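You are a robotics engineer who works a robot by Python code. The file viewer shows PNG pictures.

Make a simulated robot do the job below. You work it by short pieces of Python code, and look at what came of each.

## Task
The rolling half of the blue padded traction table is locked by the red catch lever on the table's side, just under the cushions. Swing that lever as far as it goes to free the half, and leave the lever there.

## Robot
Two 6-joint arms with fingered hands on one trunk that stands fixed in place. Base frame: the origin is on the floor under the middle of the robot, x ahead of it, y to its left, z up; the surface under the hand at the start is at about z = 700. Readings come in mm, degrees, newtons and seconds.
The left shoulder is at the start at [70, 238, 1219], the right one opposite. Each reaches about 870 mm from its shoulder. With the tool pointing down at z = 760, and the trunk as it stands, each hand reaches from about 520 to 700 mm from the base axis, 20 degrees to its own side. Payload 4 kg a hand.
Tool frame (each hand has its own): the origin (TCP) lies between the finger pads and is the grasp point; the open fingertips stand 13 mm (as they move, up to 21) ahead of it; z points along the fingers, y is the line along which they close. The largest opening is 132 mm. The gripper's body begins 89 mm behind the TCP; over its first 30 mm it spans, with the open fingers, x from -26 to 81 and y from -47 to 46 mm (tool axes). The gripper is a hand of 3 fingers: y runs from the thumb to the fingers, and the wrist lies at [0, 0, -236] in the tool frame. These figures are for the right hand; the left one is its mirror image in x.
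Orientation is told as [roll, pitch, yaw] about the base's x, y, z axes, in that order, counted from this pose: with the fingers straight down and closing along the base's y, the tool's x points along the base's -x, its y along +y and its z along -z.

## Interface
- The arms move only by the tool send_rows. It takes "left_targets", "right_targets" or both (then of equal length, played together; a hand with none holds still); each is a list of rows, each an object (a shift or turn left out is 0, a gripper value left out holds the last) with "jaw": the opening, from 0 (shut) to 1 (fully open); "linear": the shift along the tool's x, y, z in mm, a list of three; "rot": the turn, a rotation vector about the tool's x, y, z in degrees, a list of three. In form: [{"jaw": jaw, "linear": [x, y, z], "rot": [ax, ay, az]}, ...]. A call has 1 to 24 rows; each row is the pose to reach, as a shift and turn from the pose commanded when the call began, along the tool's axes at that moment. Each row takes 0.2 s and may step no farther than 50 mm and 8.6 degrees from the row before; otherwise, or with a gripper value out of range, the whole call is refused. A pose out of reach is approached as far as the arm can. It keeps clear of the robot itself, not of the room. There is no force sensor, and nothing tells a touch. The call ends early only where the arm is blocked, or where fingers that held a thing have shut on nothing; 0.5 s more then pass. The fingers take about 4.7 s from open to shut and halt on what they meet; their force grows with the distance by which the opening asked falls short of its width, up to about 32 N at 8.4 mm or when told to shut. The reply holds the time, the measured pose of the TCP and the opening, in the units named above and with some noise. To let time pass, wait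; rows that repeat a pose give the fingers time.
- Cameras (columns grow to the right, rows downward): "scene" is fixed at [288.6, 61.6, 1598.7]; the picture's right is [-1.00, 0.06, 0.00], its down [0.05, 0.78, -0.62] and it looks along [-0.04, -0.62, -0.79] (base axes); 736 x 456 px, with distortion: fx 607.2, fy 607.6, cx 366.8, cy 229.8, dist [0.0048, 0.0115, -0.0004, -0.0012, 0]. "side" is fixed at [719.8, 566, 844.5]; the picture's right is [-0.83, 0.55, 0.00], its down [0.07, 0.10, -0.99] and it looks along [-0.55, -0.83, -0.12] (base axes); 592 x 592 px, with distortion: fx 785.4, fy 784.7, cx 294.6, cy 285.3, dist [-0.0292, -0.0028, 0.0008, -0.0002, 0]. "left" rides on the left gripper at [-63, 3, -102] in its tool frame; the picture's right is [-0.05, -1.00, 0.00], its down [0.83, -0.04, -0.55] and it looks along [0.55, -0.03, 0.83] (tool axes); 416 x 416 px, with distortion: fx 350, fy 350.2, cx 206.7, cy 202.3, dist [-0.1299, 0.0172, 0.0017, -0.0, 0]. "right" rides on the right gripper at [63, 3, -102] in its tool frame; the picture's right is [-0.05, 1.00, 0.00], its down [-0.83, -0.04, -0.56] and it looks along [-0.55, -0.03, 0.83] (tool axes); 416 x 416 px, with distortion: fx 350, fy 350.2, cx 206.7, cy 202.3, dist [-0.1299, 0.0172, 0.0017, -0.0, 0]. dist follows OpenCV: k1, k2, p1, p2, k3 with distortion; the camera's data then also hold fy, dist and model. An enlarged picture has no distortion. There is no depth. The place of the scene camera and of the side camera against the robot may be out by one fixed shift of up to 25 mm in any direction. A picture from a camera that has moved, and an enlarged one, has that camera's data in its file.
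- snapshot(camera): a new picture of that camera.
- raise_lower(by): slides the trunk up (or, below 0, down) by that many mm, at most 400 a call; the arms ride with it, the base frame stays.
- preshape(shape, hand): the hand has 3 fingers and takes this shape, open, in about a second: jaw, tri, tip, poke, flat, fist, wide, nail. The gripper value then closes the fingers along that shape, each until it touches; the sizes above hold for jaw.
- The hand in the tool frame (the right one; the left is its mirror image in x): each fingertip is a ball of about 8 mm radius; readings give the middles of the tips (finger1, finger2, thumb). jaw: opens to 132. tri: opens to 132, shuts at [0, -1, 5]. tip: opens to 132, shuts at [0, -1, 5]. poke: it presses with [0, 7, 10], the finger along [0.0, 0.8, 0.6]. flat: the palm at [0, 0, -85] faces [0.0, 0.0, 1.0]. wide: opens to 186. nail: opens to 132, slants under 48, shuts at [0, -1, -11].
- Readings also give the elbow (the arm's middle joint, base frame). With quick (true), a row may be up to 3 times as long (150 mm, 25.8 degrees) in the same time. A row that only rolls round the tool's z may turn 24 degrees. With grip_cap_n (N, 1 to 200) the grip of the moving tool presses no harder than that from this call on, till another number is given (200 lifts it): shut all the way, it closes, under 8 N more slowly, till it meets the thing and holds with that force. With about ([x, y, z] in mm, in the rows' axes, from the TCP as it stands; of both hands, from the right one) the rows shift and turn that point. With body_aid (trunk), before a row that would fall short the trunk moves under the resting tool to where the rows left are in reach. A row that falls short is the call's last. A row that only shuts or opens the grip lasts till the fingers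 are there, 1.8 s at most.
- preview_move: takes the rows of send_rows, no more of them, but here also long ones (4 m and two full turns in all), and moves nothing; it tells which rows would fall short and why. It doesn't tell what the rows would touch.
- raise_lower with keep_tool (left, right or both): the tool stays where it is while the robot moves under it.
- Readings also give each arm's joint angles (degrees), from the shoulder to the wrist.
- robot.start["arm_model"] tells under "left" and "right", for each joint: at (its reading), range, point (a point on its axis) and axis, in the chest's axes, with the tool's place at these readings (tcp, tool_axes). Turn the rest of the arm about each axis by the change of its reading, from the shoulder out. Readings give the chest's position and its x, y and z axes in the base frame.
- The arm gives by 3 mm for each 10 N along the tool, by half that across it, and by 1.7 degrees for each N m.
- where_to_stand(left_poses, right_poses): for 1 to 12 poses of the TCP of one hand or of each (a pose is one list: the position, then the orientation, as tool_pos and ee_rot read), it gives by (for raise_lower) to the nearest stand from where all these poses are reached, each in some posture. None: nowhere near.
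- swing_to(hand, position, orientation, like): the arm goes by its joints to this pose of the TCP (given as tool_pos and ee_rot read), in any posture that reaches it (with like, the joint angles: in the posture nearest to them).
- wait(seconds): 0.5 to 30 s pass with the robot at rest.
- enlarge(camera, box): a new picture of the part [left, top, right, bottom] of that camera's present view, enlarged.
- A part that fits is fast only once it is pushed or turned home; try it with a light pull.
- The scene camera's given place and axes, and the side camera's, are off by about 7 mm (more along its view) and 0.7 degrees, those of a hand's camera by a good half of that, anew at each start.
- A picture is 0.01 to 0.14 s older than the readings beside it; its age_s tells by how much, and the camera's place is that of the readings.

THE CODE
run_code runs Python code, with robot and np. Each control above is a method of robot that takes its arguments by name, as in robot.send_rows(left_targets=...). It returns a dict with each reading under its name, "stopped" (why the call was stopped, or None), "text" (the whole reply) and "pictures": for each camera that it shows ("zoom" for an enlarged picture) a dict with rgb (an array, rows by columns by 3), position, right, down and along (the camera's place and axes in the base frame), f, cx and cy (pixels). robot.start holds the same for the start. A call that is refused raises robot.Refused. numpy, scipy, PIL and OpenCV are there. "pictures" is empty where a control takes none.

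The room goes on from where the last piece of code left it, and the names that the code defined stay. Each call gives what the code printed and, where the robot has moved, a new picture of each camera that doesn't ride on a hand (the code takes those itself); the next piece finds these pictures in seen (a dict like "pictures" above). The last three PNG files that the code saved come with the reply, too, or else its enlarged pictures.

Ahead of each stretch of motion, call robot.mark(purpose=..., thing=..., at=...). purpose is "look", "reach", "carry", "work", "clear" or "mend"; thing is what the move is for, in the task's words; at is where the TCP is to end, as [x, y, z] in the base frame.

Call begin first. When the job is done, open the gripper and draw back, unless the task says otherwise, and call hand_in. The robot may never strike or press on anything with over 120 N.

Request:
begin()

```text
The code runs in /workdir/runs/start0.
clock: 0.0
left_tool_pos: [329.4, 236.7, 739.4]
left_ee_rot: [0.0, 0.1, 0.0]
left_gripper_width: 131.8
left_shape: jaw
left_fingertips: [[-11.5, 74.4, 5.1], [11.8, 73.5, 5.5], [0.3, -74.9, 4.4]]
left_joint angles: [-14.2, 0.2, 0.0, 123.4, 0.2, -109.3, 90.1]
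left_elbow: [23.4, 236.3, 900.5]
right_tool_pos: [262.3, -811.1, 838.5]
right_ee_rot: [0.0, 0.1, 0.0]
right_gripper_width: 131.8
right_shape: jaw
right_fingertips: [[12.2, 73.4, 5.2], [-12.6, 74.2, 4.5], [0.3, -74.6, 3.9]]
right_joint angles: [-7.5, 78.6, 0.0, 39.4, 88.5, -76.4, -141.1]
right_elbow: [91.2, -551.2, 1153.9]
trunk travel left (down, up): [-664.0, 276.0]
chest position: [1.6, -2.1, 1217.9]
chest axes: [[1.0, 0.0004, -0.0011], [-0.0004, 1.0, 0.0016], [0.0011, -0.0016, 1.0]]
at 0 s; pictures: scene, side
```

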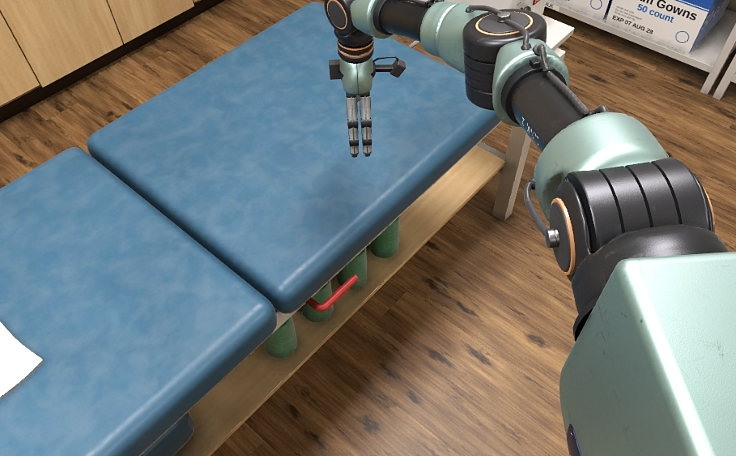

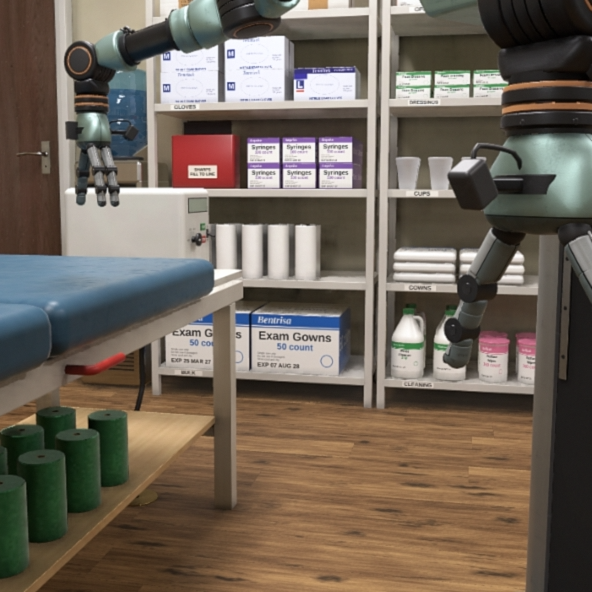

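```python
import numpy as np
from PIL import Image
print(robot.start.keys())
print(robot.start['arm_model'])
for k,v in robot.start['pictures'].items():
    print(k,{a:b for a,b in v.items() if a!='rgb'})
z1=robot.enlarge(camera='scene',box=[270,245,390,345])
z2=robot.enlarge(camera='side',box=[30,310,150,410])
for z in (z1,z2):
    print({a:(b if a!='rgb' else b.shape) for a,b in z['pictures']['zoom'].items()})
```

```text
dict_keys(['stopped', 'text', 'clock', 'left_tool_pos', 'left_ee_rot', 'left_gripper_width', 'left_shape', 'left_fingertips', 'left_joint angles', 'left_elbow', 'right_tool_pos', 'right_ee_rot', 'right_gripper_width', 'right_shape', 'right_fingertips', 'right_joint angles', 'right_elbow', 'trunk travel left (down, up)', 'chest position', 'chest axes', 'pictures', 'arm_model'])
{'left': {'at': [-14.16, 0.18, 0.0, 123.45, 0.21, -109.28, 90.11], 'range': [[-66.0, 170.0], [-23.0, 147.0], [0.0, 0.0], [2.0, 144.0], [-164.0, 164.0], [-115.0, 115.0], [-172.0, 172.0]], 'point': [[68.7, 169.8, 0.2], [68.7, 239.6, 0.1], [45.3, 239.8, -93.1], [19.7, 240.1, -318.1], [124.8, 240.0, -312.8], [327.2, 239.8, -241.8], [327.3, 239.7, -296.8]], 'axis': [[0.0, -1.0, 0.0016], [0.9699, -0.0004, -0.2436], [0.0, 0.0, 0.0], [-0.0008, -1.0, -0.0014], [-0.9435, 0.0012, -0.3314], [-0.002, -1.0, 0.0021], [-0.0012, 0.0021, 1.0]], 'slides': [False, False, False, False, False, False, False], 'tcp': [327.5, 239.3, -478.1], 'tool_axes': [[-1.0, 0.0, -0.0012], [0.0, 1.0, -0.0021], [0.0012, -0.0021, -1.0]]}, 'right': {'at': [-7.49, 78.58, 0.0, 39.43, 88.54, -76.39, -141.14], 'range': [[-66.0, 170.0], [-23.0, 147.0], [0.0, 0.0], [2.0, 144.0], [-164.0, 164.0], [-115.0, 115.0], [-172.0, 172.0]], 'point': [[68.7, -165.9, 0.8], [68.7, -235.7, 0.9], [66.2, -330.0, -17.8], [90.2, -550.0, -65.4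], [128.4, -645.1, -89.6], [259.2, -807.6, -139.5], [259.3, -807.7, -194.5]], 'axis': [[0.0, -1.0, 0.0016], [-0.9916, 0.0002, 0.1292], [0.0, 0.0, 0.0], [0.1267, -0.1964, 0.9723], [0.6101, -0.7575, -0.2325], [-0.7787, -0.6274, 0.001], [0.001, -0.0028, -1.0]], 'slides': [False, False, False, False, False, False, False], 'tcp': [259.5, -808.2, -375.8], 'tool_axes': [[-1.0, -0.0001, -0.001], [-0.0001, 1.0, -0.0028], [0.001, -0.0028, -1.0]]}}
scene {'position': array([ 288.6,   61.6, 1598.7]), 'right': array([-0.998 ,  0.0635,  0.    ]), 'down': array([ 0.0499,  0.7834, -0.6195]), 'along': array([-0.0393, -0.6182, -0.785 ]), 'f': 607.2, 'cx': 366.8, 'cy': 229.8, 'fy': 607.6, 'dist': array([ 0.0048,  0.0115, -0.0004, -0.0012,  0.    ]), 'model': 'radial', 'age_s': 0.07}
right {'position': array([ 198.9, -808.5,  941.4]), 'right': array([4.940e-02, 9.988e-01, 5.000e-04]), 'down': array([ 0.8313, -0.0414,  0.5544]), 'along': array([ 0.5538, -0.027 , -0.8323]), 'f': 350.0, 'cx': 206.7, 'cy': 202.3, 'fy': 350.2, 'dist': array([-0.1299,  0.0172,  0.0017, -0.    ,  0.    ]), 'model': 'radial', 'age_s': 0.088}
left {'position': array([392.9, 239.3, 841.5]), 'right': array([ 5.250e-02, -9.986e-01, -9.000e-04]), 'down': array([-0.8304, -0.0442,  0.5555]), 'along': array([-0.5547, -0.0284, -0.8315]), 'f': 350.0, 'cx': 206.7, 'cy': 202.3, 'fy': 350.2, 'dist': array([-0.1299,  0.0172,  0.0017, -0.    ,  0.    ]), 'model': 'radial', 'age_s': 0.077}
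side {'position': array([719.8, 566. , 844.5]), 'right': array([-0.8322,  0.5545,  0.    ]), 'down': array([ 0.0666,  0.1   , -0.9927]), 'along': array([-0.5504, -0.8262, -0.1202]), 'f': 785.4, 'cx': 294.6, 'cy': 285.3, 'fy': 784.7, 'dist': array([-0.0292, -0.0028,  0.0008, -0.0002,  0.    ]), 'model': 'radial', 'age_s': 0.076}
{'position': array([ 288.6,   61.6, 1598.7]), 'right': array([-0.998 ,  0.0635,  0.    ]), 'down': array([ 0.0499,  0.7834, -0.6195]), 'along': array([-0.0393, -0.6182, -0.785 ]), 'f': 2760.5, 'cx': 534.9, 'cy': -69.3, 'age_s': 0.07, 'rgb': (454, 736, 3)}
{'position': array([719.8, 566. , 844.5]), 'right': array([-0.8322,  0.5545,  0.    ]), 'down': array([ 0.0666,  0.1   , -0.9927]), 'along': array([-0.5504, -0.8262, -0.1202]), 'f': 3845.4, 'cx': 1300.4, 'cy': -71.2, 'age_s': 0.076, 'rgb': (592, 592, 3)}
at 0 s; pictures: 002_zoom.png, 003_zoom.png
```

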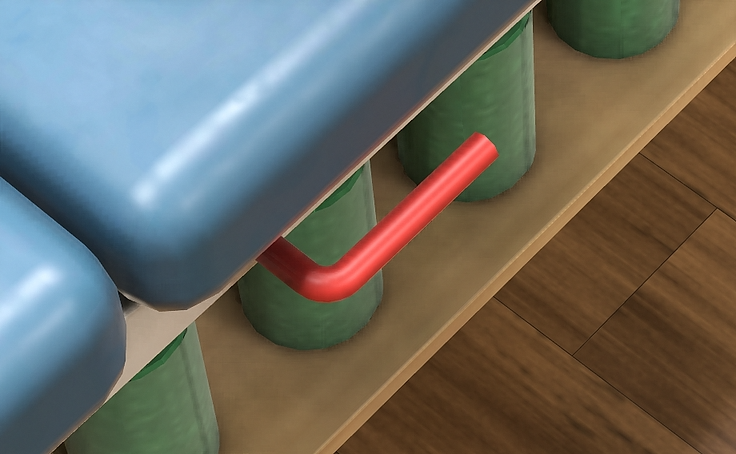

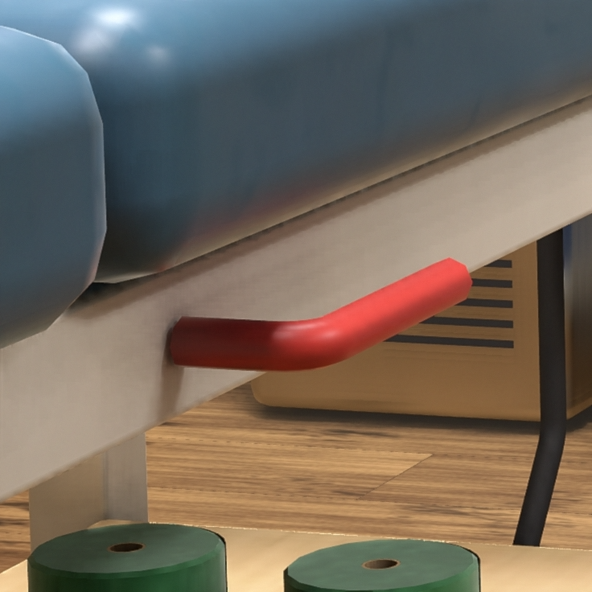

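```python
import cv2
def ray(c,u,v):
    if 'dist' in c and c['dist'] is not None:
        K=np.array([[c['f'],0,c['cx']],[0,c.get('fy',c['f']),c['cy']],[0,0,1.]])
        x,y=cv2.undistortPoints(np.array([[[u,v]]],float),K,np.array(c['dist'],float))[0,0]
    else:
        x=(u-c['cx'])/c['f'];y=(v-c['cy'])/c['f']
    d=np.array(c['right'])*x+np.array(c['down'])*y+np.array(c['along'])
    return np.array(c['position'],float),d/np.linalg.norm(d)
def tri(*rs):
    A=np.zeros((3,3));b=np.zeros(3)
    for o,d in rs:
        M=np.eye(3)-np.outer(d,d);A+=M;b+=M@o
    p=np.linalg.solve(A,b)
    return p,[round(float(np.linalg.norm(np.cross(p-o,d))),1) for o,d in rs]
def proj(c,p):
    q=np.array(p,float)-c['position']
    x,y,z=q@c['right'],q@c['down'],q@c['along']
    x/=z;y/=z
    if 'dist' in c:
        k1,k2,p1,p2,k3=c['dist'];r=x*x+y*y
        s=1+k1*r+k2*r*r
        x,y=x*s+2*p1*x*y+p2*(r+2*x*x),y*s+p1*(r+2*y*y)+2*p2*x*y
    return np.array([c['f']*x+c['cx'],c.get('fy',c['f'])*y+c['cy']])
def onz(r,z):
    o,d=r;return o+d*(z-o[2])/d[2]
np.set_printoptions(precision=1,suppress=True)
A=z1['pictures']['zoom'];B=z2['pictures']['zoom']
print('tip',tri(ray(A,486,145),ray(B,460,277)))
print('elbow',tri(ray(A,325,291),ray(B,314,347)))
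print('cushion corner',tri(ray(A,165,310),ray(B,118,282)))
S=robot.start['pictures']['scene'];D=robot.start['pictures']['side']
for n in ('left','right'):
    Image.fromarray(robot.start['pictures'][n]['rgb']).resize((832,832)).save(n+'0.png')
# finger tips for calibration
z3=robot.enlarge(camera='scene',box=[320,90,420,170])
z4=robot.enlarge(camera='side',box=[50,120,150,220])
Image.fromarray(np.hstack([np.pad(z3['pictures']['zoom']['rgb'],((0,592-z3['pictures']['zoom']['rgb'].shape[0]),(0,0),(0,0))),z4['pictures']['zoom']['rgb']])).save('c.png')
```

```text
tip (array([ 264.5, -619.9,  579.9]), [2.7, 2.7])
elbow (array([ 337.5, -550.5,  579.2]), [2.1, 2.1])
cushion corner (array([ 402.2, -526.8,  611.1]), [1.5, 1.5])
at 0 s; pictures: left0.png, right0.png, c.png
```

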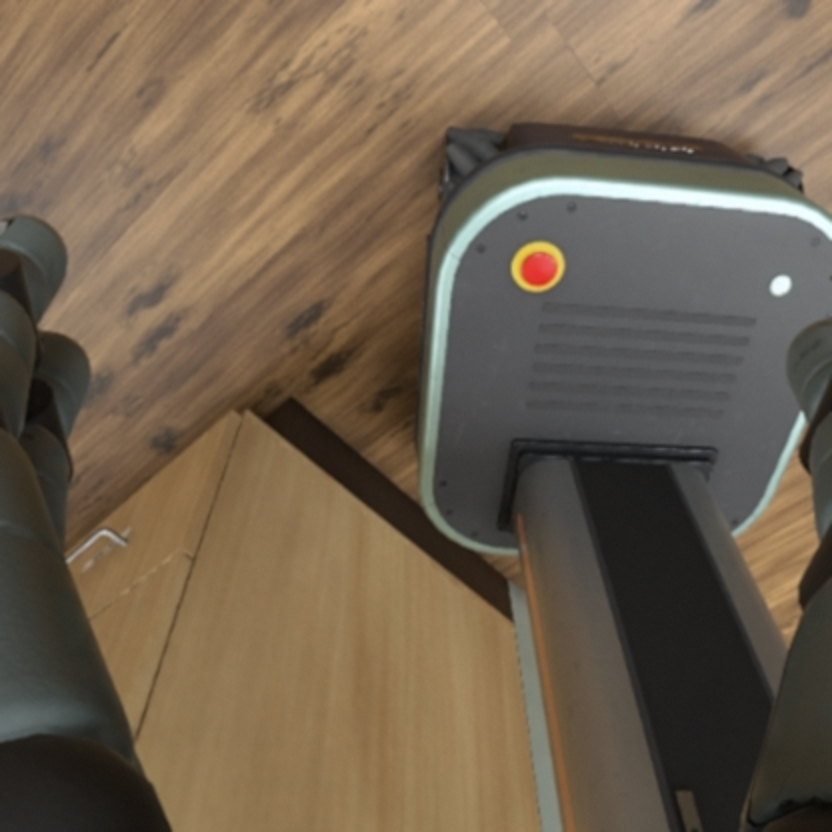

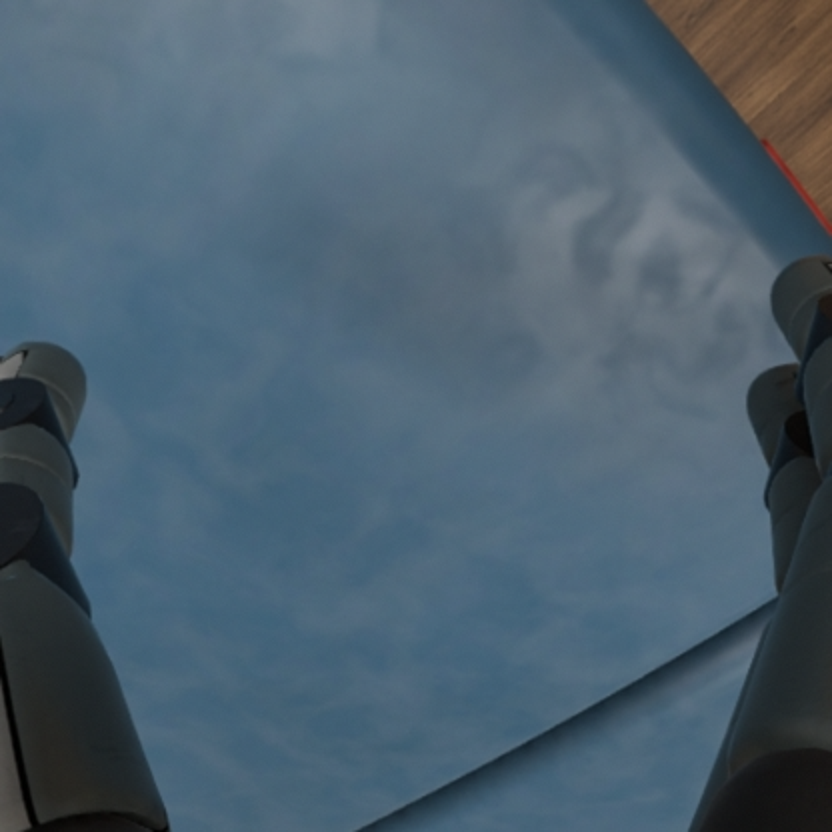

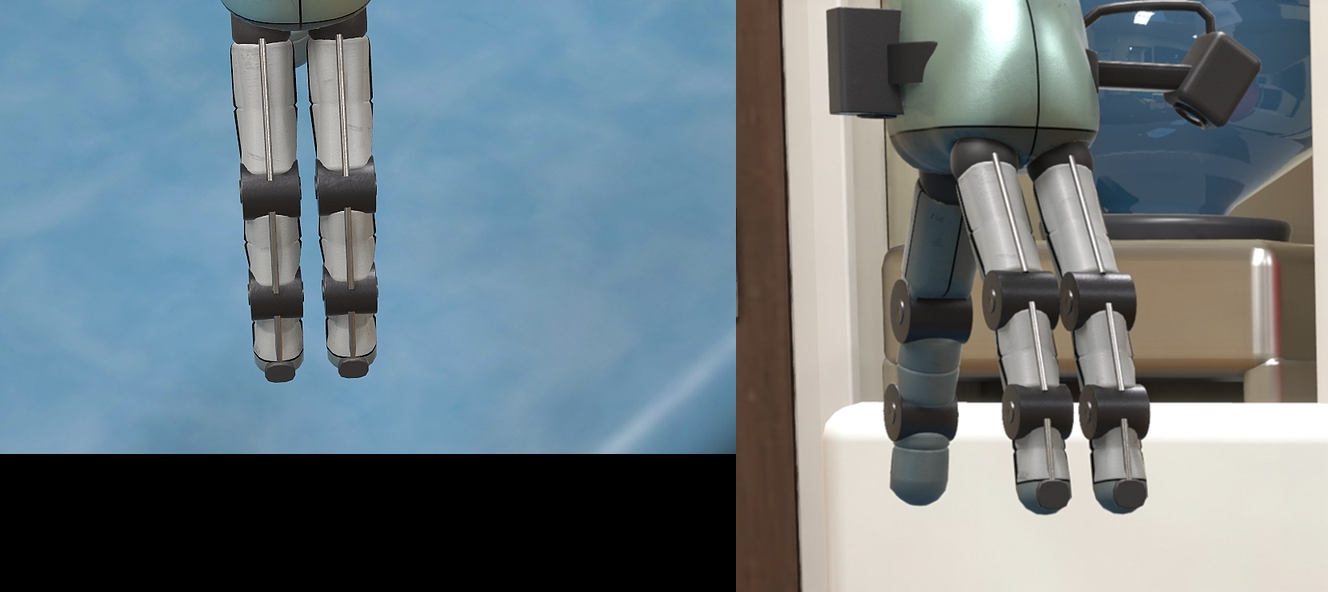

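```python
A3=z3['pictures']['zoom'];B4=z4['pictures']['zoom']
for p in ([250.1,-737.7,833.3],[274.9,-736.9,834],[262,-885.7,834.6]):
    print(p,proj(A3,p),proj(B4,p))
print(tri(ray(A3,352,358),ray(B4,1120-736,488)))
print(tri(ray(A3,278,361),ray(B4,1044-736,488)))
# left fingertips in side
for p in ([329.4-0.3,236.7-74.9,739.4-4.4],):
    print(proj(D,p))
R0=robot.start['pictures']['right']
print('tip in right',proj(R0,[264.5,-619.9,579.9])*2)
z5=robot.enlarge(camera='right',box=[316,30,416,130])
z6=robot.enlarge(camera='side',box=[410,290,510,390])
print(proj(z6['pictures']['zoom'],[329.1,161.8,735]))
z7=robot.enlarge(camera='side',box=[0,230,260,490])
```

```text
[250.1, -737.7, 833.3] [310.7 309.3] [296.9 457. ]
[274.9, -736.9, 834] [232.7 312.9] [214.  454.9]
[262, -885.7, 834.6] [251.8   8.2] [ 96.1 449.7]
(array([ 234.6, -720.5,  825.5]), [3.8, 3.8])
(array([ 257.8, -720.1,  825.8]), [4.1, 4.1])
[435.6 344.3]
tip in right [789.7 103. ]
[151.  320.8]
at 0 s; pictures: 006_zoom.png, 007_zoom.png, 008_zoom.png
```

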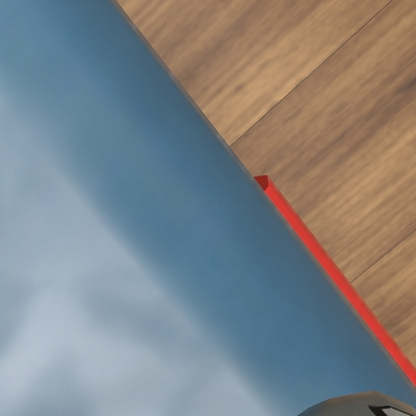

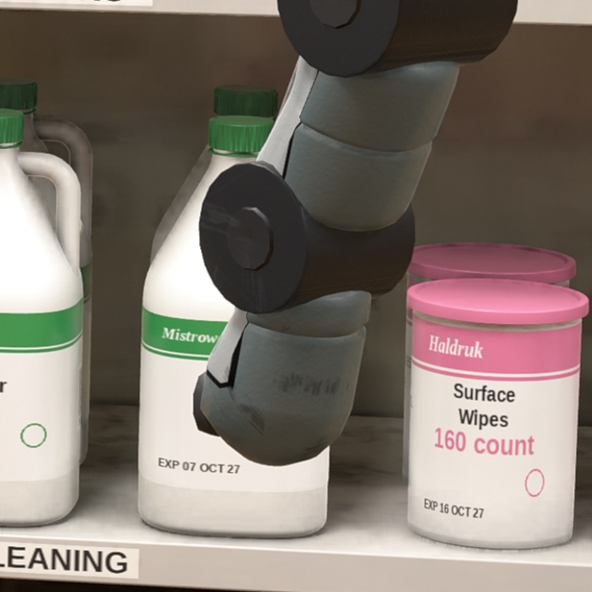

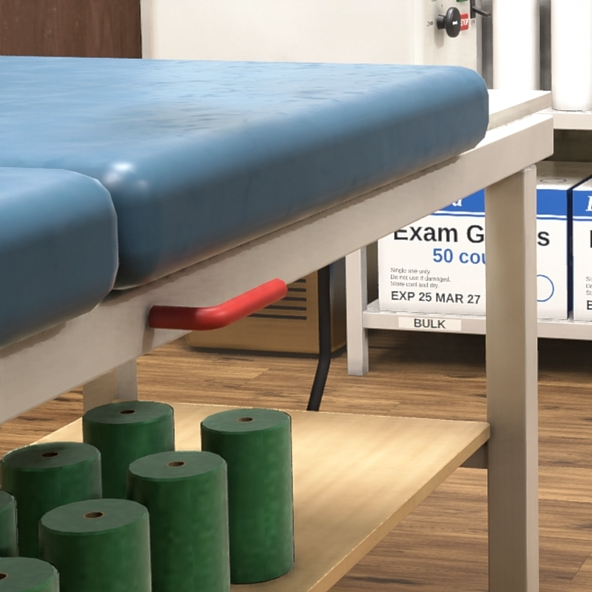

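```python
from scipy.spatial.transform import Rotation as Ro, Slerp
from scipy.optimize import least_squares
off=np.array([16.3,-17,8.])
tip=np.array([264.5,-619.9,579.9])+off; elb=np.array([337.5,-550.5,579.2])+off
Z5=z5['pictures']['zoom']
print('tip in right zoom',proj(Z5,tip),proj(Z5,elb))
# table edge direction from the scene zoom (rail top edge), shelf edge
a=onz(ray(A,285,232),605);b=onz(ray(A,536,2),605);print(a,b,np.degrees(np.arctan2(*(a-b)[1::-1])))
a=onz(ray(S,215,455),300);b=onz(ray(S,500,170),300);print(a,b,np.degrees(np.arctan2(*(a-b)[1::-1])))
for zc in (670,680,690):
    a=onz(ray(Z5,115,0),zc);b=onz(ray(Z5,405,385),zc);print('cush',a,b,np.degrees(np.arctan2(*(b-a)[1::-1])))
ang=np.radians(43.7);u=-np.array([np.cos(ang),np.sin(ang),0]);n=np.array([-np.sin(ang),np.cos(ang),0])
print('cushion edge n-offset',(a-elb)@n, (np.array([402.2,-526.8,611.1])+off-elb)@n)
# shaft root: on the side ray, nearest to line from elbow along -n
print('root',tri(ray(B,178,341),(elb-off,-n)))
root=tri(ray(B,178,341),(elb-off,-n))[0]+off; print((root-elb)@n)
print('dia',50/B['f']*((elb-off-B['position'])@B['along']))
L0=robot.start['pictures']['left']
print('cabinet',onz(ray(L0,121,205),100),onz(ray(L0,146,199),0),onz(ray(L0,255,293),0))
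M=robot.start['arm_model']['right']
chest0=np.array(robot.start['chest position']);CA=np.array(robot.start['chest axes']).T
def fk(q,dz=0):
    R=np.eye(3);t=np.zeros(3);pts=[]
    for i in range(7):
        p=np.array(M['point'][i]);ax=np.array(M['axis'][i])
        pts.append(R@p+t)
        if np.linalg.norm(ax)<.5: continue
        Ri=Ro.from_rotvec(ax/np.linalg.norm(ax)*np.radians(q[i]-M['at'][i])).as_matrix()
        t=t+R@(p-Ri@p);R=R@Ri
    P=R@np.array(M['tcp'])+t;T=R@np.array(M['tool_axes']).T
    c=chest0+[0,0,dz]
    return CA@P+c,CA@T,[CA@p+c for p in pts]
print(fk(M['at'])[:2])
idx=[0,1,3,4,5,6]
lo=np.array(M['range'])[idx,0];hi=np.array(M['range'])[idx,1]
def ik(P,T,q0,dz=0,free7=False):
    def full(x):
        q=np.zeros(7);q[idx]=x;return q
    def f(x):
        p,t,_=fk(full(x),dz)
        return np.r_[p-P,300*Ro.from_matrix(t@T.T).as_rotvec()]
    l=lo.copy();h=hi.copy()
    if free7:l[-1]=-720;h[-1]=720
    r=least_squares(f,np.clip(np.array(q0)[idx],l+.01,h-.01),bounds=(l,h))
    return full(r.x),np.linalg.norm(r.fun)
Zv=np.array([0,0,1.])
for sgn in (-1,1):
    y=sgn*Zv;z=-n;T=np.c_[np.cross(y,z),y,z]
    for dz in (-130,-200):
        print('y',sgn,'dz',dz)
        q0,e=ik(elb+75*u,T,M['at'],dz,True)
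        print('pre',ik(elb+75*u+60*n,T,q0,dz,True))
        for s in (1,-1):
            q=q0
            for th in (0,45,90,135,180):
                Rr=Ro.from_rotvec(np.cross(u,Zv)*np.radians(s*th)).as_matrix()
                q,e=ik(elb+Rr@(75*u),Rr@T,q,dz,True)
                print(s*th,q,round(e,1),fk(q,dz)[2][3])
```

```text
tip in right zoom [253.4 173.7] [426.9 415.9]
[ 354.4 -565.9  605. ] [ 241.  -680.2  605. ] 45.19120010356814
[ 580.5 -379.   300. ] [ -183.6 -1160.6   300. ] 45.646168461390616
cush [ 228.2 -711.2  670. ] [ 309.8 -631.2  670. ] 44.4226268532676
cush [ 227.1 -714.8  680. ] [ 305.7 -637.8  680. ] 44.42262685326757
cush [ 226.1 -718.3  690. ] [ 301.6 -644.3  690. ] 44.422626853267566
cushion edge n-offset -20.793784149425072 -27.565770638615934
root (array([ 367.1, -581.4,  578.8]), [0.4, 0.4])
-42.7984186933759
dia 15.144839028449576
cabinet [-121.8  434.5  100. ] [-166.3  386.    -0. ] [-544.5   19.6   -0. ]
(array([ 261. , -809.6,  840.5]), array([[-1., -0., -0.],
       [-0.,  1., -0.],
       [ 0., -0., -1.]]))
y -1 dz -130
pre (array([ -38.9,   24.1,    0. ,   79. ,   76.5,   59.5, -209.1]), np.float64(8.936822964078051e-13))
0 [ -32.1   28.4    0.    72.7   79.3   55.6 -207.9] 0.0 [ -54.1 -390.5  833.7]
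45 [ -38.9   33.3    0.    89.    91.7   57.4 -265.7] 0.0 [ -74.3 -413.9  861. ]
90 [ -35.8   30.     0.    95.9   94.8   56.2 -322.2] 0.0 [ -67.7 -398.2  845.8]
135 [ -27.2   20.6    0.    90.4   87.3   52.1 -370.1] 0.0 [ -40.  -350.4  807.7]
180 [ -18.8   14.4    0.    74.9   74.8   51.6 -405.4] 0.0 [  -1.4 -317.4  784.8]
0 [ -32.1   28.4    0.    72.7   79.3   55.6 -207.9] 0.0 [ -54.1 -390.5  833.7]
-45 [ -20.3   21.7    0.    54.3   65.8   56.5 -153.6] 0.0 [  -4.6 -356.3  798.6]
-90 [ -11.7   16.4    0.    45.5   60.    57.9 -108.6] 0.0 [  37.6 -328.3  781.2]
-135 [-12.6  13.6   0.   56.2  64.3  55.  -75.1] 0.0 [  31.7 -313.1  777.7]
-180 [-18.8  14.4   0.   74.9  74.8  51.6 -45.4] 0.0 [  -1.4 -317.4  784.8]
y -1 dz -200
pre (array([-50.1,  33. ,   0. ,  97.8, -89.3, -63.5, -39.9]), np.float64(4.402238868363815e-13))
0 [-43.9  38.5   0.   92.1 -83.8 -60.4 -39.4] 0.0 [ -81.9 -437.3  816.7]
45 [-50.   47.3   0.  105.3 -72.1 -67.5 -92.5] 0.0 [ -76.8 -473.3  855.6]
90 [ -44.3   42.9    0.   111.4  -70.2  -65.8 -149.8] 0.0 [ -72.1 -456.   829.3]
135 [ -33.5   28.2    0.   106.7  -78.2  -56.6 -202.6] 0.0 [ -60.4 -389.3  766.2]
180 [ -26.2   19.1    0.    94.1  -90.6  -51.5 -241. ] 0.0 [ -36.4 -342.5  733.3]
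0 [-43.9  38.5   0.   92.1 -83.8 -60.4 -39.4] 0.0 [ -81.9 -437.3  816.7]
-45 [-33.3  28.5   0.   79.1 -96.8 -55.3  10.5] 0.0 [ -59.1 -390.9  766.5]
-90 [ -25.3   21.4    0.    74.  -103.2  -53.3   53.3] 0.0 [ -30.1 -354.6  735.7]
-135 [ -23.2   17.7    0.    80.5 -100.5  -51.7   87.7] 0.0 [ -22.2 -335.4  725.9]
-180 [-26.2  19.1   0.   94.1 -90.6 -51.5 119. ] 0.0 [ -36.4 -342.5  733.3]
y 1 dz -130
pre (array([   6.1,   41.8,    0. ,    2. ,  164. ,  -58.9, -123.2]), np.float64(281.5020924076536))
0 [  11.2   43.4    0.     2.   164.   -51.8 -122. ] 249.2 [ 145.1 -458.   865.7]
45 [  13.4   44.9    0.     2.   164.   -55.9 -168.3] 263.6 [ 152.1 -464.   874.4]
90 [  17.5   42.4    0.     2.   164.   -57.8 -218.1] 275.3 [ 170.1 -453.7  871.4]
135 [  20.5   37.4    0.     2.   164.   -55.9 -268.1] 273.7 [ 187.7 -432.3  860.2]
180 [  20.6   33.6    0.     2.   164.   -51.9 -314.9] 261.1 [ 192.4 -415.2  849. ]
0 [  11.2   43.4    0.     2.   164.   -51.8 -122. ] 249.2 [ 145.1 -458.   865.7]
-45 [ 12.   39.5   0.    2.  164.  -48.3 -79.4] 242.1 [ 151.2 -441.5  852.6]
-90 [ 14.8  35.4   0.    2.  164.  -47.  -38.7] 242.8 [ 166.4 -423.5  843.5]
-135 [ 18.2  33.    0.    2.  164.  -48.4   2.1] 249.1 [ 183.  -412.5  842.5]
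-180 [ 20.6  33.6   0.    2.  164.  -51.9  45.1] 261.1 [ 192.4 -415.2  849. ]
y 1 dz -200
pre (array([   6.8,   45.9,    0. ,    2. ,  164. ,  -64.2, -121.8]), np.float64(301.0253350633515))
0 [  12.1   47.3    0.     2.   164.   -56.7 -120.8] 265.4 [ 145.5 -473.5  812.3]
45 [  14.8   49.1    0.     2.   164.   -60.6 -166.9] 282.8 [ 153.1 -479.9  823. ]
90 [  19.5   46.3    0.     2.   164.   -62.3 -217.1] 296.7 [ 172.6 -469.3  819.4]
135 [  22.7   40.7    0.     2.   164.   -60.4 -267.9] 295.4 [ 191.9 -446.6  805.5]
180 [  22.4   36.5    0.     2.   164.   -56.7 -315.1] 280.3 [ 196.6 -428.2  791.5]
0 [  12.1   47.3    0.     2.   164.   -56.7 -120.8] 265.4 [ 145.5 -473.5  812.3]
-45 [ 12.8  42.9   0.    2.  164.  -53.3 -78.8] 254.9 [ 151.7 -456.1  796.2]
-90 [ 15.8  38.4   0.    2.  164.  -52.1 -38.6] 254.7 [ 167.8 -437.   785. ]
-135 [ 19.6  35.8   0.    2.  164.  -53.4   1.9] 263.9 [ 185.9 -425.3  783.6]
-180 [ 22.4  36.5   0.    2.  164.  -56.7  44.9] 280.3 [ 196.6 -428.2  791.5]
at 0 s; pictures: none, as the robot has not moved
```

```python
ang=np.radians(44.8);u=-np.array([np.cos(ang),np.sin(ang),0]);n=np.array([-np.sin(ang),np.cos(ang),0])
Tg=np.c_[np.cross(Zv,-n),Zv,-n]
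T0=np.diag([-1.,1,-1])
def rpy(T): return Ro.from_matrix(T@T0.T).as_euler('xyz',degrees=True)
def mat(e): return Ro.from_euler('xyz',e,degrees=True).as_matrix()@T0
print(rpy(Tg))
hp=np.array([[x,y,z] for x in(-28,28) for y in (-84,82) for z in (13,-50)]+[[95,0,-100],[95,0,-130],[-50,0,-100],[0,47,-100],[0,-47,-100],[0,50,-236],[0,-50,-236]])
def clear(P,T):
    w=P+hp@T.T
    a=(w-elb)@n+21;b=w[:,2]-705
    return np.min(np.where((a<0)&(b<0),np.maximum(a,b),np.hypot(np.maximum(a,0),np.maximum(b,0))))
qs=np.array(M['at'])
for out,dz in ((70,150),(90,150),(80,180)):
    Pp=elb+72*u+out*n+[0,0,dz]
    q1,e=ik(Pp,Tg,[-38,24,0,79,76,59,-29]);print(out,dz,Pp,q1,e)
    for s in np.linspace(0,1,11):
        P,T,pts=fk(qs+(q1-qs)*s);print('  ',round(s,1),P,T[:,2],round(clear(P,T)),pts[3])
poses=[]
for th in (0,-45,-90,45,90):
    Rr=Ro.from_rotvec(np.cross(u,Zv)*np.radians(th)).as_matrix()
    poses.append(list(elb+Rr@(72*u))+list(rpy(Rr@Tg)))
print(robot.where_to_stand(right_poses=[[float(x) for x in p] for p in poses])['text'])
```

```text
[  90.     0.  -135.2]
70 150 [ 253.4 -568.6  737.2] [-43.3  25.7   0.   85.3  78.8  60.  -31.6] 3.6223010438384133e-13
   0.0 [ 261.  -809.6  840.5] [-0. -0. -1.] 122 [  91.9 -552.  1151.5]
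   0.1 [ 286.9 -802.   780.1] [ 0.1 -0.1 -1. ] 53 [  82.2 -544.8 1122.2]
   0.2 [ 310.3 -784.5  728.5] [ 0.2 -0.1 -1. ] -3 [  69.1 -535.  1094.6]
   0.3 [ 330.  -759.   687.8] [ 0.4 -0.2 -0.9] -43 [  53.  -522.7 1069.4]
   0.4 [ 344.6 -728.1  659.3] [ 0.5 -0.2 -0.8] -79 [  34.2 -507.9 1047. ]
   0.5 [ 352.6 -694.8  644.1] [ 0.6 -0.3 -0.7] -74 [  13.2 -490.9 1027.8]
   0.6 [ 352.9 -662.1  642. ] [ 0.7 -0.3 -0.6] -69 [  -9.5 -471.7 1012.1]
   0.7 [ 344.  -632.4  652.2] [ 0.8 -0.4 -0.5] -32 [ -33.3 -450.5 1000.1]
   0.8 [ 324.9 -607.2  672.9] [ 0.8 -0.5 -0.3] 5 [ -57.7 -427.5  992. ]
   0.9 [ 294.8 -586.3  702.1] [ 0.8 -0.6 -0.2] 42 [ -82.1 -402.9  987.8]
   1.0 [ 253.4 -568.6  737.2] [ 0.7 -0.7 -0. ] 78 [-105.8 -376.9  987.6]
90 150 [ 239.3 -554.4  737.2] [-45.2  23.8   0.   86.7  76.9  61.  -31.4] 9.677769571367604e-13
   0.0 [ 261.  -809.6  840.5] [-0. -0. -1.] 122 [  91.9 -552.  1151.5]
   0.1 [ 285.6 -800.9  777.6] [ 0.1 -0.1 -1. ] 51 [  81.7 -544.5 1121.1]
   0.2 [ 307.6 -781.8  723.8] [ 0.2 -0.1 -1. ] -8 [  67.8 -534.2 1092.8]
   0.3 [ 325.6 -754.2  681.1] [ 0.4 -0.2 -0.9] -44 [  50.6 -521.2 1067. ]
   0.4 [ 338.5 -721.   651.4] [ 0.5 -0.2 -0.8] -78 [  30.6 -505.6 1044.3]
   0.5 [ 344.9 -685.5  635.6] [ 0.6 -0.3 -0.7] -83 [   8.2 -487.6 1025.1]
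   0.6 [ 343.7 -650.7  633.8] [ 0.7 -0.3 -0.6] -55 [ -15.9 -467.3 1009.8]
   0.7 [ 333.5 -619.5  645.1] [ 0.8 -0.4 -0.5] -16 [ -41.1 -445.   998.6]
   0.8 [ 313.1 -593.3  667.6] [ 0.8 -0.5 -0.3] 22 [ -66.7 -420.7  991.7]
   0.9 [ 281.9 -572.2  699.1] [ 0.8 -0.6 -0.2] 61 [ -92.1 -394.7  989. ]
   1.0 [ 239.3 -554.4  737.2] [ 0.7 -0.7 -0. ] 98 [-116.6 -367.4  990.5]
80 180 [ 246.3 -561.5  767.2] [-49.   28.4   0.   94.   83.7  62.  -36.2] 5.357787834761788e-13
   0.0 [ 261.  -809.6  840.5] [-0. -0. -1.] 122 [  91.9 -552.  1151.5]
   0.1 [ 290.1 -799.2  780.8] [ 0.1 -0.1 -1. ] 54 [  81.6 -545.2 1123.5]
   0.2 [ 316.  -777.8  730.1] [ 0.2 -0.1 -1. ] -1 [  67.4 -536.1 1097.4]
   0.3 [ 337.2 -747.8  690.8] [ 0.4 -0.2 -0.9] -40 [  49.9 -524.7 1073.8]
   0.4 [ 352.2 -712.5  664.7] [ 0.5 -0.2 -0.8] -74 [  29.5 -511.1 1053.3]
   0.5 [ 359.8 -675.8  652.8] [ 0.6 -0.2 -0.7] -66 [   6.6 -495.4 1036.2]
   0.6 [ 358.7 -641.4  654.8] [ 0.7 -0.3 -0.6] -64 [ -18.1 -477.8 1022.9]
   0.7 [ 347.6 -612.2  669.6] [ 0.8 -0.4 -0.5] -25 [ -44.1 -458.3 1013.6]
   0.8 [ 325.7 -589.6  694.9] [ 0.8 -0.5 -0.3] 14 [ -70.6 -437.1 1008.5]
   0.9 [ 292.  -573.4  728.3] [ 0.8 -0.6 -0.1] 51 [ -97.1 -414.3 1007.6]
   1.0 [ 246.3 -561.5  767.2] [ 0.7 -0.7 -0. ] 88 [-122.8 -390.3 1010.8]
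solution.py:74: UserWarning: Gimbal lock detected. Setting third angle to zero since it is not possible to uniquely determine all angles.
by: -200.0
at 0 s; pictures: scene, side
```

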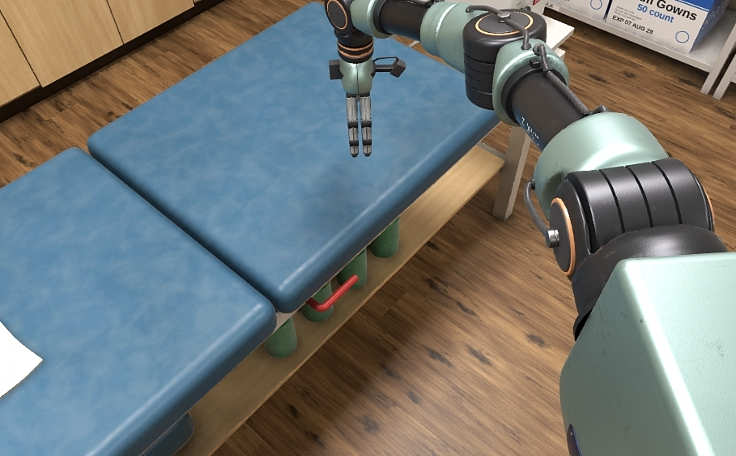

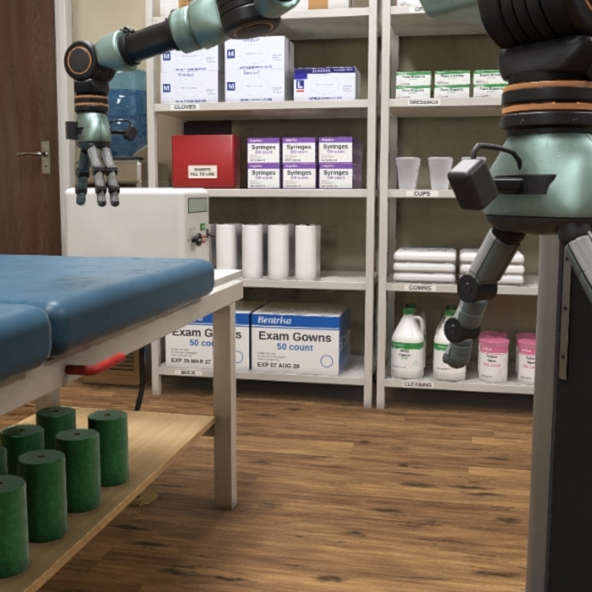

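```python
Tg=np.c_[np.cross(-Zv,-n),-Zv,-n]
P0=np.array(robot.start['right_tool_pos']);Ts=mat(robot.start['right_ee_rot'])
Pp=elb+72*u+75*n+[0,0,150]
def rows_from(Pc,Tc,poses,jaws=None):
    out=[]
    for i,(P,T) in enumerate(poses):
        r={'linear':[float(x) for x in Tc.T@(P-Pc)],'rot':[float(x) for x in Ro.from_matrix(Tc.T@T).as_rotvec(degrees=True)]}
        if jaws is not None:r['jaw']=float(jaws[i])
        out.append(r)
    return out
sl=Slerp([0,1],Ro.from_matrix([Ts,Tg]))
for pw in (1,1.5,2):
    C=Pp+[0,0,70]+10*n
    path=[];q=qs
    for s in np.linspace(0,1,21)[1:]:
        P=(1-s)**2*P0+2*s*(1-s)*C+s*s*Pp
        T=sl(s**pw).as_matrix();path.append((P,T))
        q,e=ik(P,T,q)
        print(round(s,2),P,q,round(e),round(clear(P,T)))
    print()
```

```text
0.05 [ 260.4 -786.4  835.3] [ -38.1   90.     0.    49.2  115.5  -60.  -138.5] 19 111
0.1 [ 258.7 -763.1  831.9] [ -39.    90.     0.    54.1  111.4  -55.7 -134.2] 45 103
0.15 [ 257.1 -741.   828.2] [ -40.2   90.     0.    60.4  104.4  -51.  -126.6] 68 95
0.2 [ 255.6 -720.2  824.4] [ -41.8   90.     0.    68.9   91.7  -46.3 -112.9] 87 88
0.25 [ 254.2 -700.8  820.4] [-44.7  90.    0.   80.5  70.  -43.8 -89.5] 99 85
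0.3 [ 253.  -682.6  816.2] [-50.3  90.    0.   93.4  42.8 -46.7 -61. ] 102 83
0.35 [ 251.9 -665.8  811.8] [-56.9  90.    0.  103.2  21.8 -53.2 -40.5] 96 84
0.4 [ 251.  -650.2  807.3] [-62.6  90.    0.  109.4   8.2 -59.8 -29.1] 84 86
0.45 [ 250.1 -635.9  802.5] [-66.   88.9   0.  113.4  -0.7 -65.4 -24.6] 69 88
0.5 [ 249.4 -623.   797.5] [-66.   84.5   0.  116.1  -7.6 -69.4 -26.7] 53 91
0.55 [ 248.9 -611.3  792.4] [-66.   79.6   0.  117.7 -14.7 -71.8 -29.5] 37 94
0.6 [ 248.5 -601.   787. ] [-66.   74.3   0.  118.5 -22.4 -72.8 -32.7] 22 96
0.65 [ 248.2 -591.9  781.5] [-66.   68.7   0.  118.4 -30.5 -72.5 -35.6] 7 98
0.7 [ 248.  -584.2  775.7] [-62.9  58.6   0.  116.8 -40.4 -69.5 -41.9] 0 100
0.75 [ 248.  -577.7  769.8] [-58.7  47.9   0.  113.3 -51.3 -65.2 -47. ] 0 100
0.8 [ 248.1 -572.6  763.7] [-55.6  40.3   0.  109.2 -61.9 -61.8 -47.7] 0 99
0.85 [ 248.3 -568.7  757.3] [-52.8  34.7   0.  104.3 -72.4 -59.4 -45.7] 0 97
0.9 [ 248.7 -566.2  750.8] [-50.   30.6   0.   98.8 -82.6 -58.3 -41.8] 0 93
0.95 [ 249.2 -565.   744.1] [-47.1  27.5   0.   92.6 -92.5 -58.6 -37. ] 0 89
1.0 [ 249.9 -565.   737.2] [ -43.8   25.2    0.    85.7 -101.7  -60.2  -31.6] 0 83

0.05 [ 260.4 -786.4  835.3] [ -37.6   90.     0.    48.2  116.8  -63.  -138.6] 8 116
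0.1 [ 258.7 -763.1  831.9] [ -38.1   90.     0.    51.8  114.8  -61.3 -135.5] 27 110
0.15 [ 257.1 -741.   828.2] [ -38.7   90.     0.    56.2  111.7  -58.9 -131.4] 45 104
0.2 [ 255.6 -720.2  824.4] [ -39.3   90.     0.    61.4  106.7  -55.9 -125.4] 63 99
0.25 [ 254.2 -700.8  820.4] [ -40.2   90.     0.    68.    98.8  -52.5 -116.4] 78 97
0.3 [ 253.  -682.6  816.2] [ -41.7   90.     0.    76.6   86.3  -49.3 -102.6] 90 96
0.35 [ 251.9 -665.8  811.8] [-44.5  90.    0.   87.1  68.  -48.1 -82.7] 97 96
0.4 [ 251.  -650.2  807.3] [-49.2  90.    0.   98.   46.7 -50.2 -60.7] 97 98
0.45 [ 250.1 -635.9  802.5] [-55.   90.    0.  106.6  28.2 -54.9 -43.2] 91 100
0.5 [ 249.4 -623.   797.5] [-60.6  90.    0.  112.5  14.3 -60.1 -31.8] 79 102
0.55 [ 248.9 -611.3  792.4] [-65.5  90.    0.  116.3   3.8 -64.9 -24.8] 63 104
0.6 [ 248.5 -601.   787. ] [-66.   85.5   0.  118.6  -4.  -69.1 -26.4] 46 106
0.65 [ 248.2 -591.9  781.5] [-66.   79.7   0.  119.9 -12.4 -71.5 -29.9] 28 108
0.7 [ 248.  -584.2  775.7] [-66.   73.1   0.  120.1 -21.8 -72.2 -33.8] 12 109
0.75 [ 248.  -577.7  769.8] [-63.7  62.6   0.  118.7 -33.2 -70.1 -40.6] 0 108
0.8 [ 248.1 -572.6  763.7] [-58.5  48.6   0.  114.6 -46.9 -65.2 -48.2] 0 107
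0.85 [ 248.3 -568.7  757.3] [-54.9  39.4   0.  109.3 -60.5 -61.  -48.9] 0 103
0.9 [ 248.7 -566.2  750.8] [-51.6  32.9   0.  102.7 -74.5 -58.3 -45.3] 0 98
0.95 [ 249.2 -565.   744.1] [-48.   28.4   0.   94.9 -88.5 -58.  -39. ] 0 91
1.0 [ 249.9 -565.   737.2] [ -43.8   25.2    0.    85.7 -101.7  -60.2  -31.6] 0 83

0.05 [ 260.4 -786.4  835.3] [ -37.5   90.     0.    48.   117.1  -63.6 -138.6] 6 117
0.1 [ 258.7 -763.1  831.9] [ -37.9   90.     0.    51.2  115.8  -63.  -135.7] 21 113
0.15 [ 257.1 -741.   828.2] [ -38.3   90.     0.    54.8  113.8  -61.7 -132.3] 36 108
0.2 [ 255.6 -720.2  824.4] [ -38.8   90.     0.    59.   110.9  -59.8 -128.1] 50 104
0.25 [ 254.2 -700.8  820.4] [ -39.4   90.     0.    64.   106.5  -57.4 -122.4] 64 103
0.3 [ 253.  -682.6  816.2] [ -40.2   90.     0.    70.    99.9  -54.6 -114.5] 76 102
0.35 [ 251.9 -665.8  811.8] [ -41.3   90.     0.    77.4   89.9  -51.8 -103.2] 86 103
0.4 [ 251.  -650.2  807.3] [-43.4  90.    0.   86.4  75.5 -49.9 -87.5] 92 105
0.45 [ 250.1 -635.9  802.5] [-46.9  90.    0.   96.3  57.3 -50.3 -68.5] 94 107
0.5 [ 249.4 -623.   797.5] [-51.9  90.    0.  105.2  38.9 -53.2 -50.6] 89 108
0.55 [ 248.9 -611.3  792.4] [-57.5  90.    0.  111.8  23.2 -57.6 -37.2] 79 110
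0.6 [ 248.5 -601.   787. ] [-62.8  90.    0.  116.2  10.7 -62.3 -28.2] 65 113
0.65 [ 248.2 -591.9  781.5] [-66.   88.1   0.  119.    0.9 -66.9 -25.1] 47 115
0.7 [ 248.  -584.2  775.7] [-66.   81.7   0.  120.5  -8.4 -70.3 -28.8] 28 115
0.75 [ 248.  -577.7  769.8] [-66.   74.1   0.  120.6 -19.2 -71.5 -33.3] 10 115
0.8 [ 248.1 -572.6  763.7] [-61.9  59.4   0.  118.4 -33.3 -68.7 -43.5] 0 113
0.85 [ 248.3 -568.7  757.3] [-56.8  45.    0.  113.2 -49.6 -63.3 -49.9] 0 108
0.9 [ 248.7 -566.2  750.8] [-53.   35.6   0.  106.2 -66.7 -59.  -48.1] 0 102
0.95 [ 249.2 -565.   744.1] [-48.9  29.3   0.   97.1 -84.5 -57.6 -41. ] 0 94
1.0 [ 249.9 -565.   737.2] [ -43.8   25.2    0.    85.7 -101.7  -60.2  -31.6] 0 83
at 0 s; pictures: none, as the robot has not moved
```

```python
import time
qA,_=ik(Pp,Tg,[-43.8,25.2,0,85.7,-101.7,-60.2,-31.6])
TgB=np.c_[np.cross(Zv,-n),Zv,-n]
qB,_=ik(Pp,TgB,[-43.8,25.2,0,85.7,78,60.2,-31.6])
ss=np.linspace(0,1,13)
def qpath(x,q1,ss):
    c1=np.zeros(7);c2=np.zeros(7);c1[idx]=x[:6];c2[idx]=x[6:]
    return [qs+(q1-qs)*s+3*s*(1-s)**2*c1+3*s*s*(1-s)*c2 for s in ss]
def cost(x,q1):
    Q=qpath(x,q1,ss);F=[fk(q) for q in Q];r=[]
    for i in range(1,len(Q)):
        r+=list((Q[i]-Q[i-1])*np.array([2,2,0,2,1,1,.7]))
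        r+=list((F[i][0]-F[i-1][0])*.8)
        r+=list(1.5*Ro.from_matrix(F[i][1]@F[i-1][1].T).as_rotvec(degrees=True))
        r.append(3*max(0,75-clear(*F[i][:2])))
        r.append(10*max(0,-58-Q[i][0]))
    return np.array(r)
sol={}
for nm,q1 in (('A',qA),('B',qB)):
    r=least_squares(cost,np.zeros(12),args=(q1,),max_nfev=30);sol[nm]=(r.x,q1);print(nm,r.cost)
    for q in qpath(r.x,q1,ss):
        P,T,pts=fk(q);print('  ',q,P,T[:,2],round(clear(P,T)),pts[3])
```

```text
A 8836.811337086816
   [  -7.5   78.6    0.    39.4   88.5  -76.4 -141.1] [ 261.  -809.6  840.5] [-0. -0. -1.] 122 [  91.9 -552.  1151.5]
   [  -9.2   77.4    0.    53.1   74.4  -86.1 -132.2] [ 250.3 -768.   833.7] [-0.3 -0.  -1. ] 108 [  88.9 -550.6 1144.7]
   [ -12.1   74.6    0.    65.2   60.   -92.4 -124.7] [ 236.6 -745.4  822.8] [-0.4 -0.2 -0.9] 93 [  82.  -546.8 1128.8]
   [ -15.8   70.4    0.    75.6   45.3  -95.6 -118.2] [ 228.8 -730.3  806.7] [-0.5 -0.4 -0.8] 81 [  70.  -539.7 1106.7]
   [ -20.1   65.1    0.    84.3   30.2  -96.3 -112.2] [ 226.6 -715.3  786.7] [-0.5 -0.6 -0.7] 73 [  52.3 -528.6 1081.5]
   [ -24.7   59.2    0.    91.2   14.9  -94.7 -106.3] [ 227.  -697.9  766.4] [-0.4 -0.7 -0.6] 74 [  29.  -513.1 1056.7]
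   [ -29.4   52.8    0.    96.3   -0.8  -91.4 -100.1] [ 227.6 -679.   750.5] [-0.2 -0.8 -0.6] 74 [   1.5 -493.3 1035. ]
   [-33.9  46.5   0.   99.5 -16.8 -86.9 -93.1] [ 227.4 -660.6  741.9] [-0.1 -0.9 -0.5] 78 [ -27.9 -470.2 1018.4]
   [-37.9  40.3   0.  100.8 -33.1 -81.5 -84.9] [ 226.7 -643.6  741.1] [ 0.1 -0.9 -0.4] 77 [ -56.  -445.3 1007.2]
   [-41.2  34.8   0.  100.1 -49.8 -75.7 -75.1] [ 227.1 -626.8  745.3] [ 0.2 -0.9 -0.3] 75 [ -80.2 -421.  1000.6]
   [-43.4  30.3   0.   97.4 -66.7 -69.9 -63.2] [ 230.6 -608.4  749.5] [ 0.4 -0.9 -0.2] 74 [ -98.  -399.4  996.7]
   [-44.4  27.    0.   92.6 -84.1 -64.6 -48.9] [ 238.2 -587.3  748.1] [ 0.5 -0.8 -0.1] 76 [-107.9 -383.2  993.2]
   [ -43.8   25.2    0.    85.7 -101.7  -60.2  -31.6] [ 249.9 -565.   737.2] [ 0.7 -0.7 -0. ] 83 [-108.6 -374.5  988.3]
B 16953.722481186225
   [  -7.5   78.6    0.    39.4   88.5  -76.4 -141.1] [ 261.  -809.6  840.5] [-0. -0. -1.] 122 [  91.9 -552.  1151.5]
   [ -15.5   81.6    0.    46.4   95.9  -86.6 -115.6] [ 242.2 -749.   846.2] [-0.2  0.2 -1. ] 113 [  86.9 -554.9 1165.1]
   [-23.6  82.7   0.   53.5 100.8 -88.9 -97.2] [ 223.9 -703.6  831.1] [-0.3  0.3 -0.9] 97 [  81.7 -555.7 1169.1]
   [-31.6  82.2   0.   60.4 103.5 -84.5 -84.7] [ 205.4 -667.8  795. ] [-0.3  0.3 -0.9] 72 [  73.1 -555.3 1165.4]
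   [-39.   80.    0.   67.1 104.3 -74.5 -77. ] [ 187.4 -636.5  744.9] [-0.3  0.3 -0.9] 71 [  58.8 -553.5 1156.4]
   [-45.7  76.5   0.   73.2 103.5 -60.2 -72.6] [ 174.2 -607.7  691.3] [-0.2  0.2 -0.9] 76 [  37.9 -549.5 1144.7]
   [-51.3  71.7   0.   78.7 101.4 -42.7 -70.4] [ 171.5 -582.4  645.8] [-0.   0.2 -1. ] 80 [  10.8 -542.2 1132.1]
   [-55.4  65.8   0.   83.2  98.3 -23.3 -69. ] [ 182.2 -564.5  619.2] [ 0.2  0.1 -1. ] 102 [ -20.5 -530.3 1119.3]
   [-57.8  59.    0.   86.7  94.5  -3.2 -67.3] [ 202.9 -557.8  617.9] [ 0.5 -0.  -0.9] 91 [ -53.2 -512.6 1105.2]
   [-58.2  51.4   0.   88.8  90.3  16.4 -64. ] [ 224.2 -561.9  641.3] [ 0.7 -0.2 -0.7] 72 [ -83.7 -488.3 1087.5]
   [-56.2  43.1   0.   89.5  86.   34.3 -57.8] [ 237.5 -570.7  679.7] [ 0.8 -0.4 -0.5] 74 [-107.2 -457.  1063.2]
   [-51.5  34.4   0.   88.5  81.9  49.3 -47.4] [ 242.  -574.4  716.8] [ 0.8 -0.6 -0.2] 87 [-117.9 -418.8 1030.1]
   [-43.8  25.3   0.   85.7  78.3  60.2 -31.6] [ 249.9 -565.   737.2] [ 0.7 -0.7 -0. ] 83 [-108.5 -374.6  988.3]
at 0 s; pictures: none, as the robot has not moved
```

```python
x,q1=sol['A']
sd=np.linspace(0,1,201);F=[fk(q) for q in qpath(x,q1,sd)]
L=np.r_[0,np.cumsum([np.degrees(Ro.from_matrix(F[i][1]@F[i-1][1].T).magnitude()) for i in range(1,201)])]
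print(L[-1])
N=24
w=np.ones(N);w[0]=w[-1]=.6
sv=np.interp(np.cumsum(w)/w.sum()*L[-1],L,sd)
d0=P0-fk(qs)[0]
path=[(fk(q)[0]+d0*(1-s),fk(q)[1]) for s,q in zip(sv,qpath(x,q1,sv))]
rows=rows_from(P0,Ts,path,np.linspace(1,.42,N+1)[1:])
print(robot.preview_move(right_targets=rows)['text'])
```

```text
150.77257002586904
every row is in reach
right fingertips at the last pose, as now bent (base frame): [[243.0, -576.0, 665.0], [260.0, -559.0, 665.0], [250.0, -566.0, 814.0]]
at 0 s; pictures: scene, side
```

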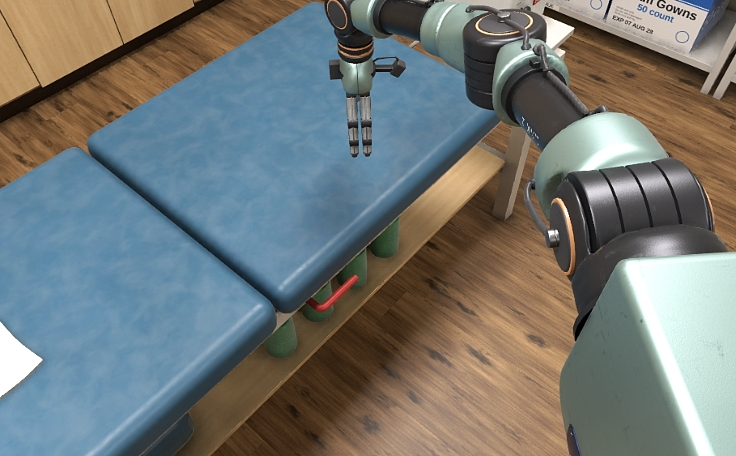

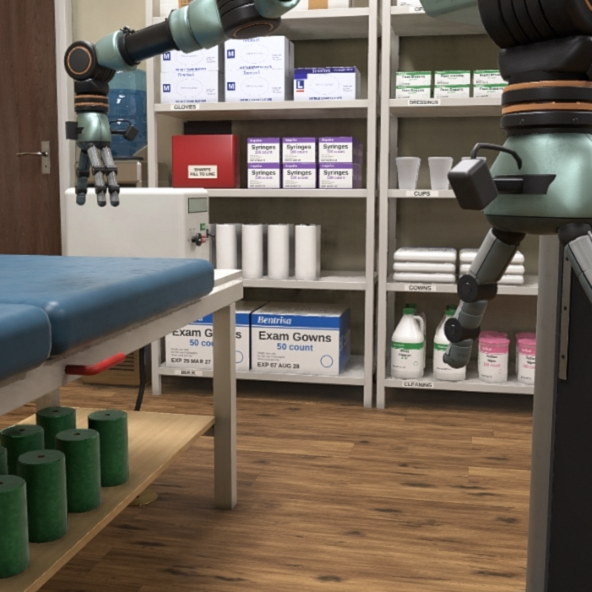

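```python
def show(r):
    print('stopped',r['stopped'],'clock',r['clock'])
    for k in ('right_tool_pos','right_ee_rot','right_gripper_width','right_fingertips','right_joint angles','right_elbow','chest position','left_tool_pos'): print(' ',k,r.get(k))
robot.mark(purpose='reach',thing='red catch lever',at=[float(v) for v in elb+72*u])
r=robot.send_rows(right_targets=rows);show(r)
Pc,Tc=path[-1]
h1=robot.snapshot(camera='right')['pictures']['right']
Image.fromarray(h1['rgb']).resize((832,832),Image.LANCZOS).save('h1.png')
```

```text
stopped None clock 5.9
  right_tool_pos [247.8, -562.2, 738.5]
  right_ee_rot [-90.0, 0.1, 44.9]
  right_gripper_width 55.2
  right_fingertips [[12.0, 35.7, 5.5], [-11.4, 36.3, 5.0], [0.0, -36.1, 4.3]]
  right_joint angles [-44.3, 25.2, 0.0, 86.2, -101.9, -60.4, -31.8]
  right_elbow [-110.2, -375.9, 990.6]
  chest position [0.2, -0.2, 1218.0]
  left_tool_pos [328.7, 236.7, 739.2]
at 6 s; pictures: scene, side, h1.png
```

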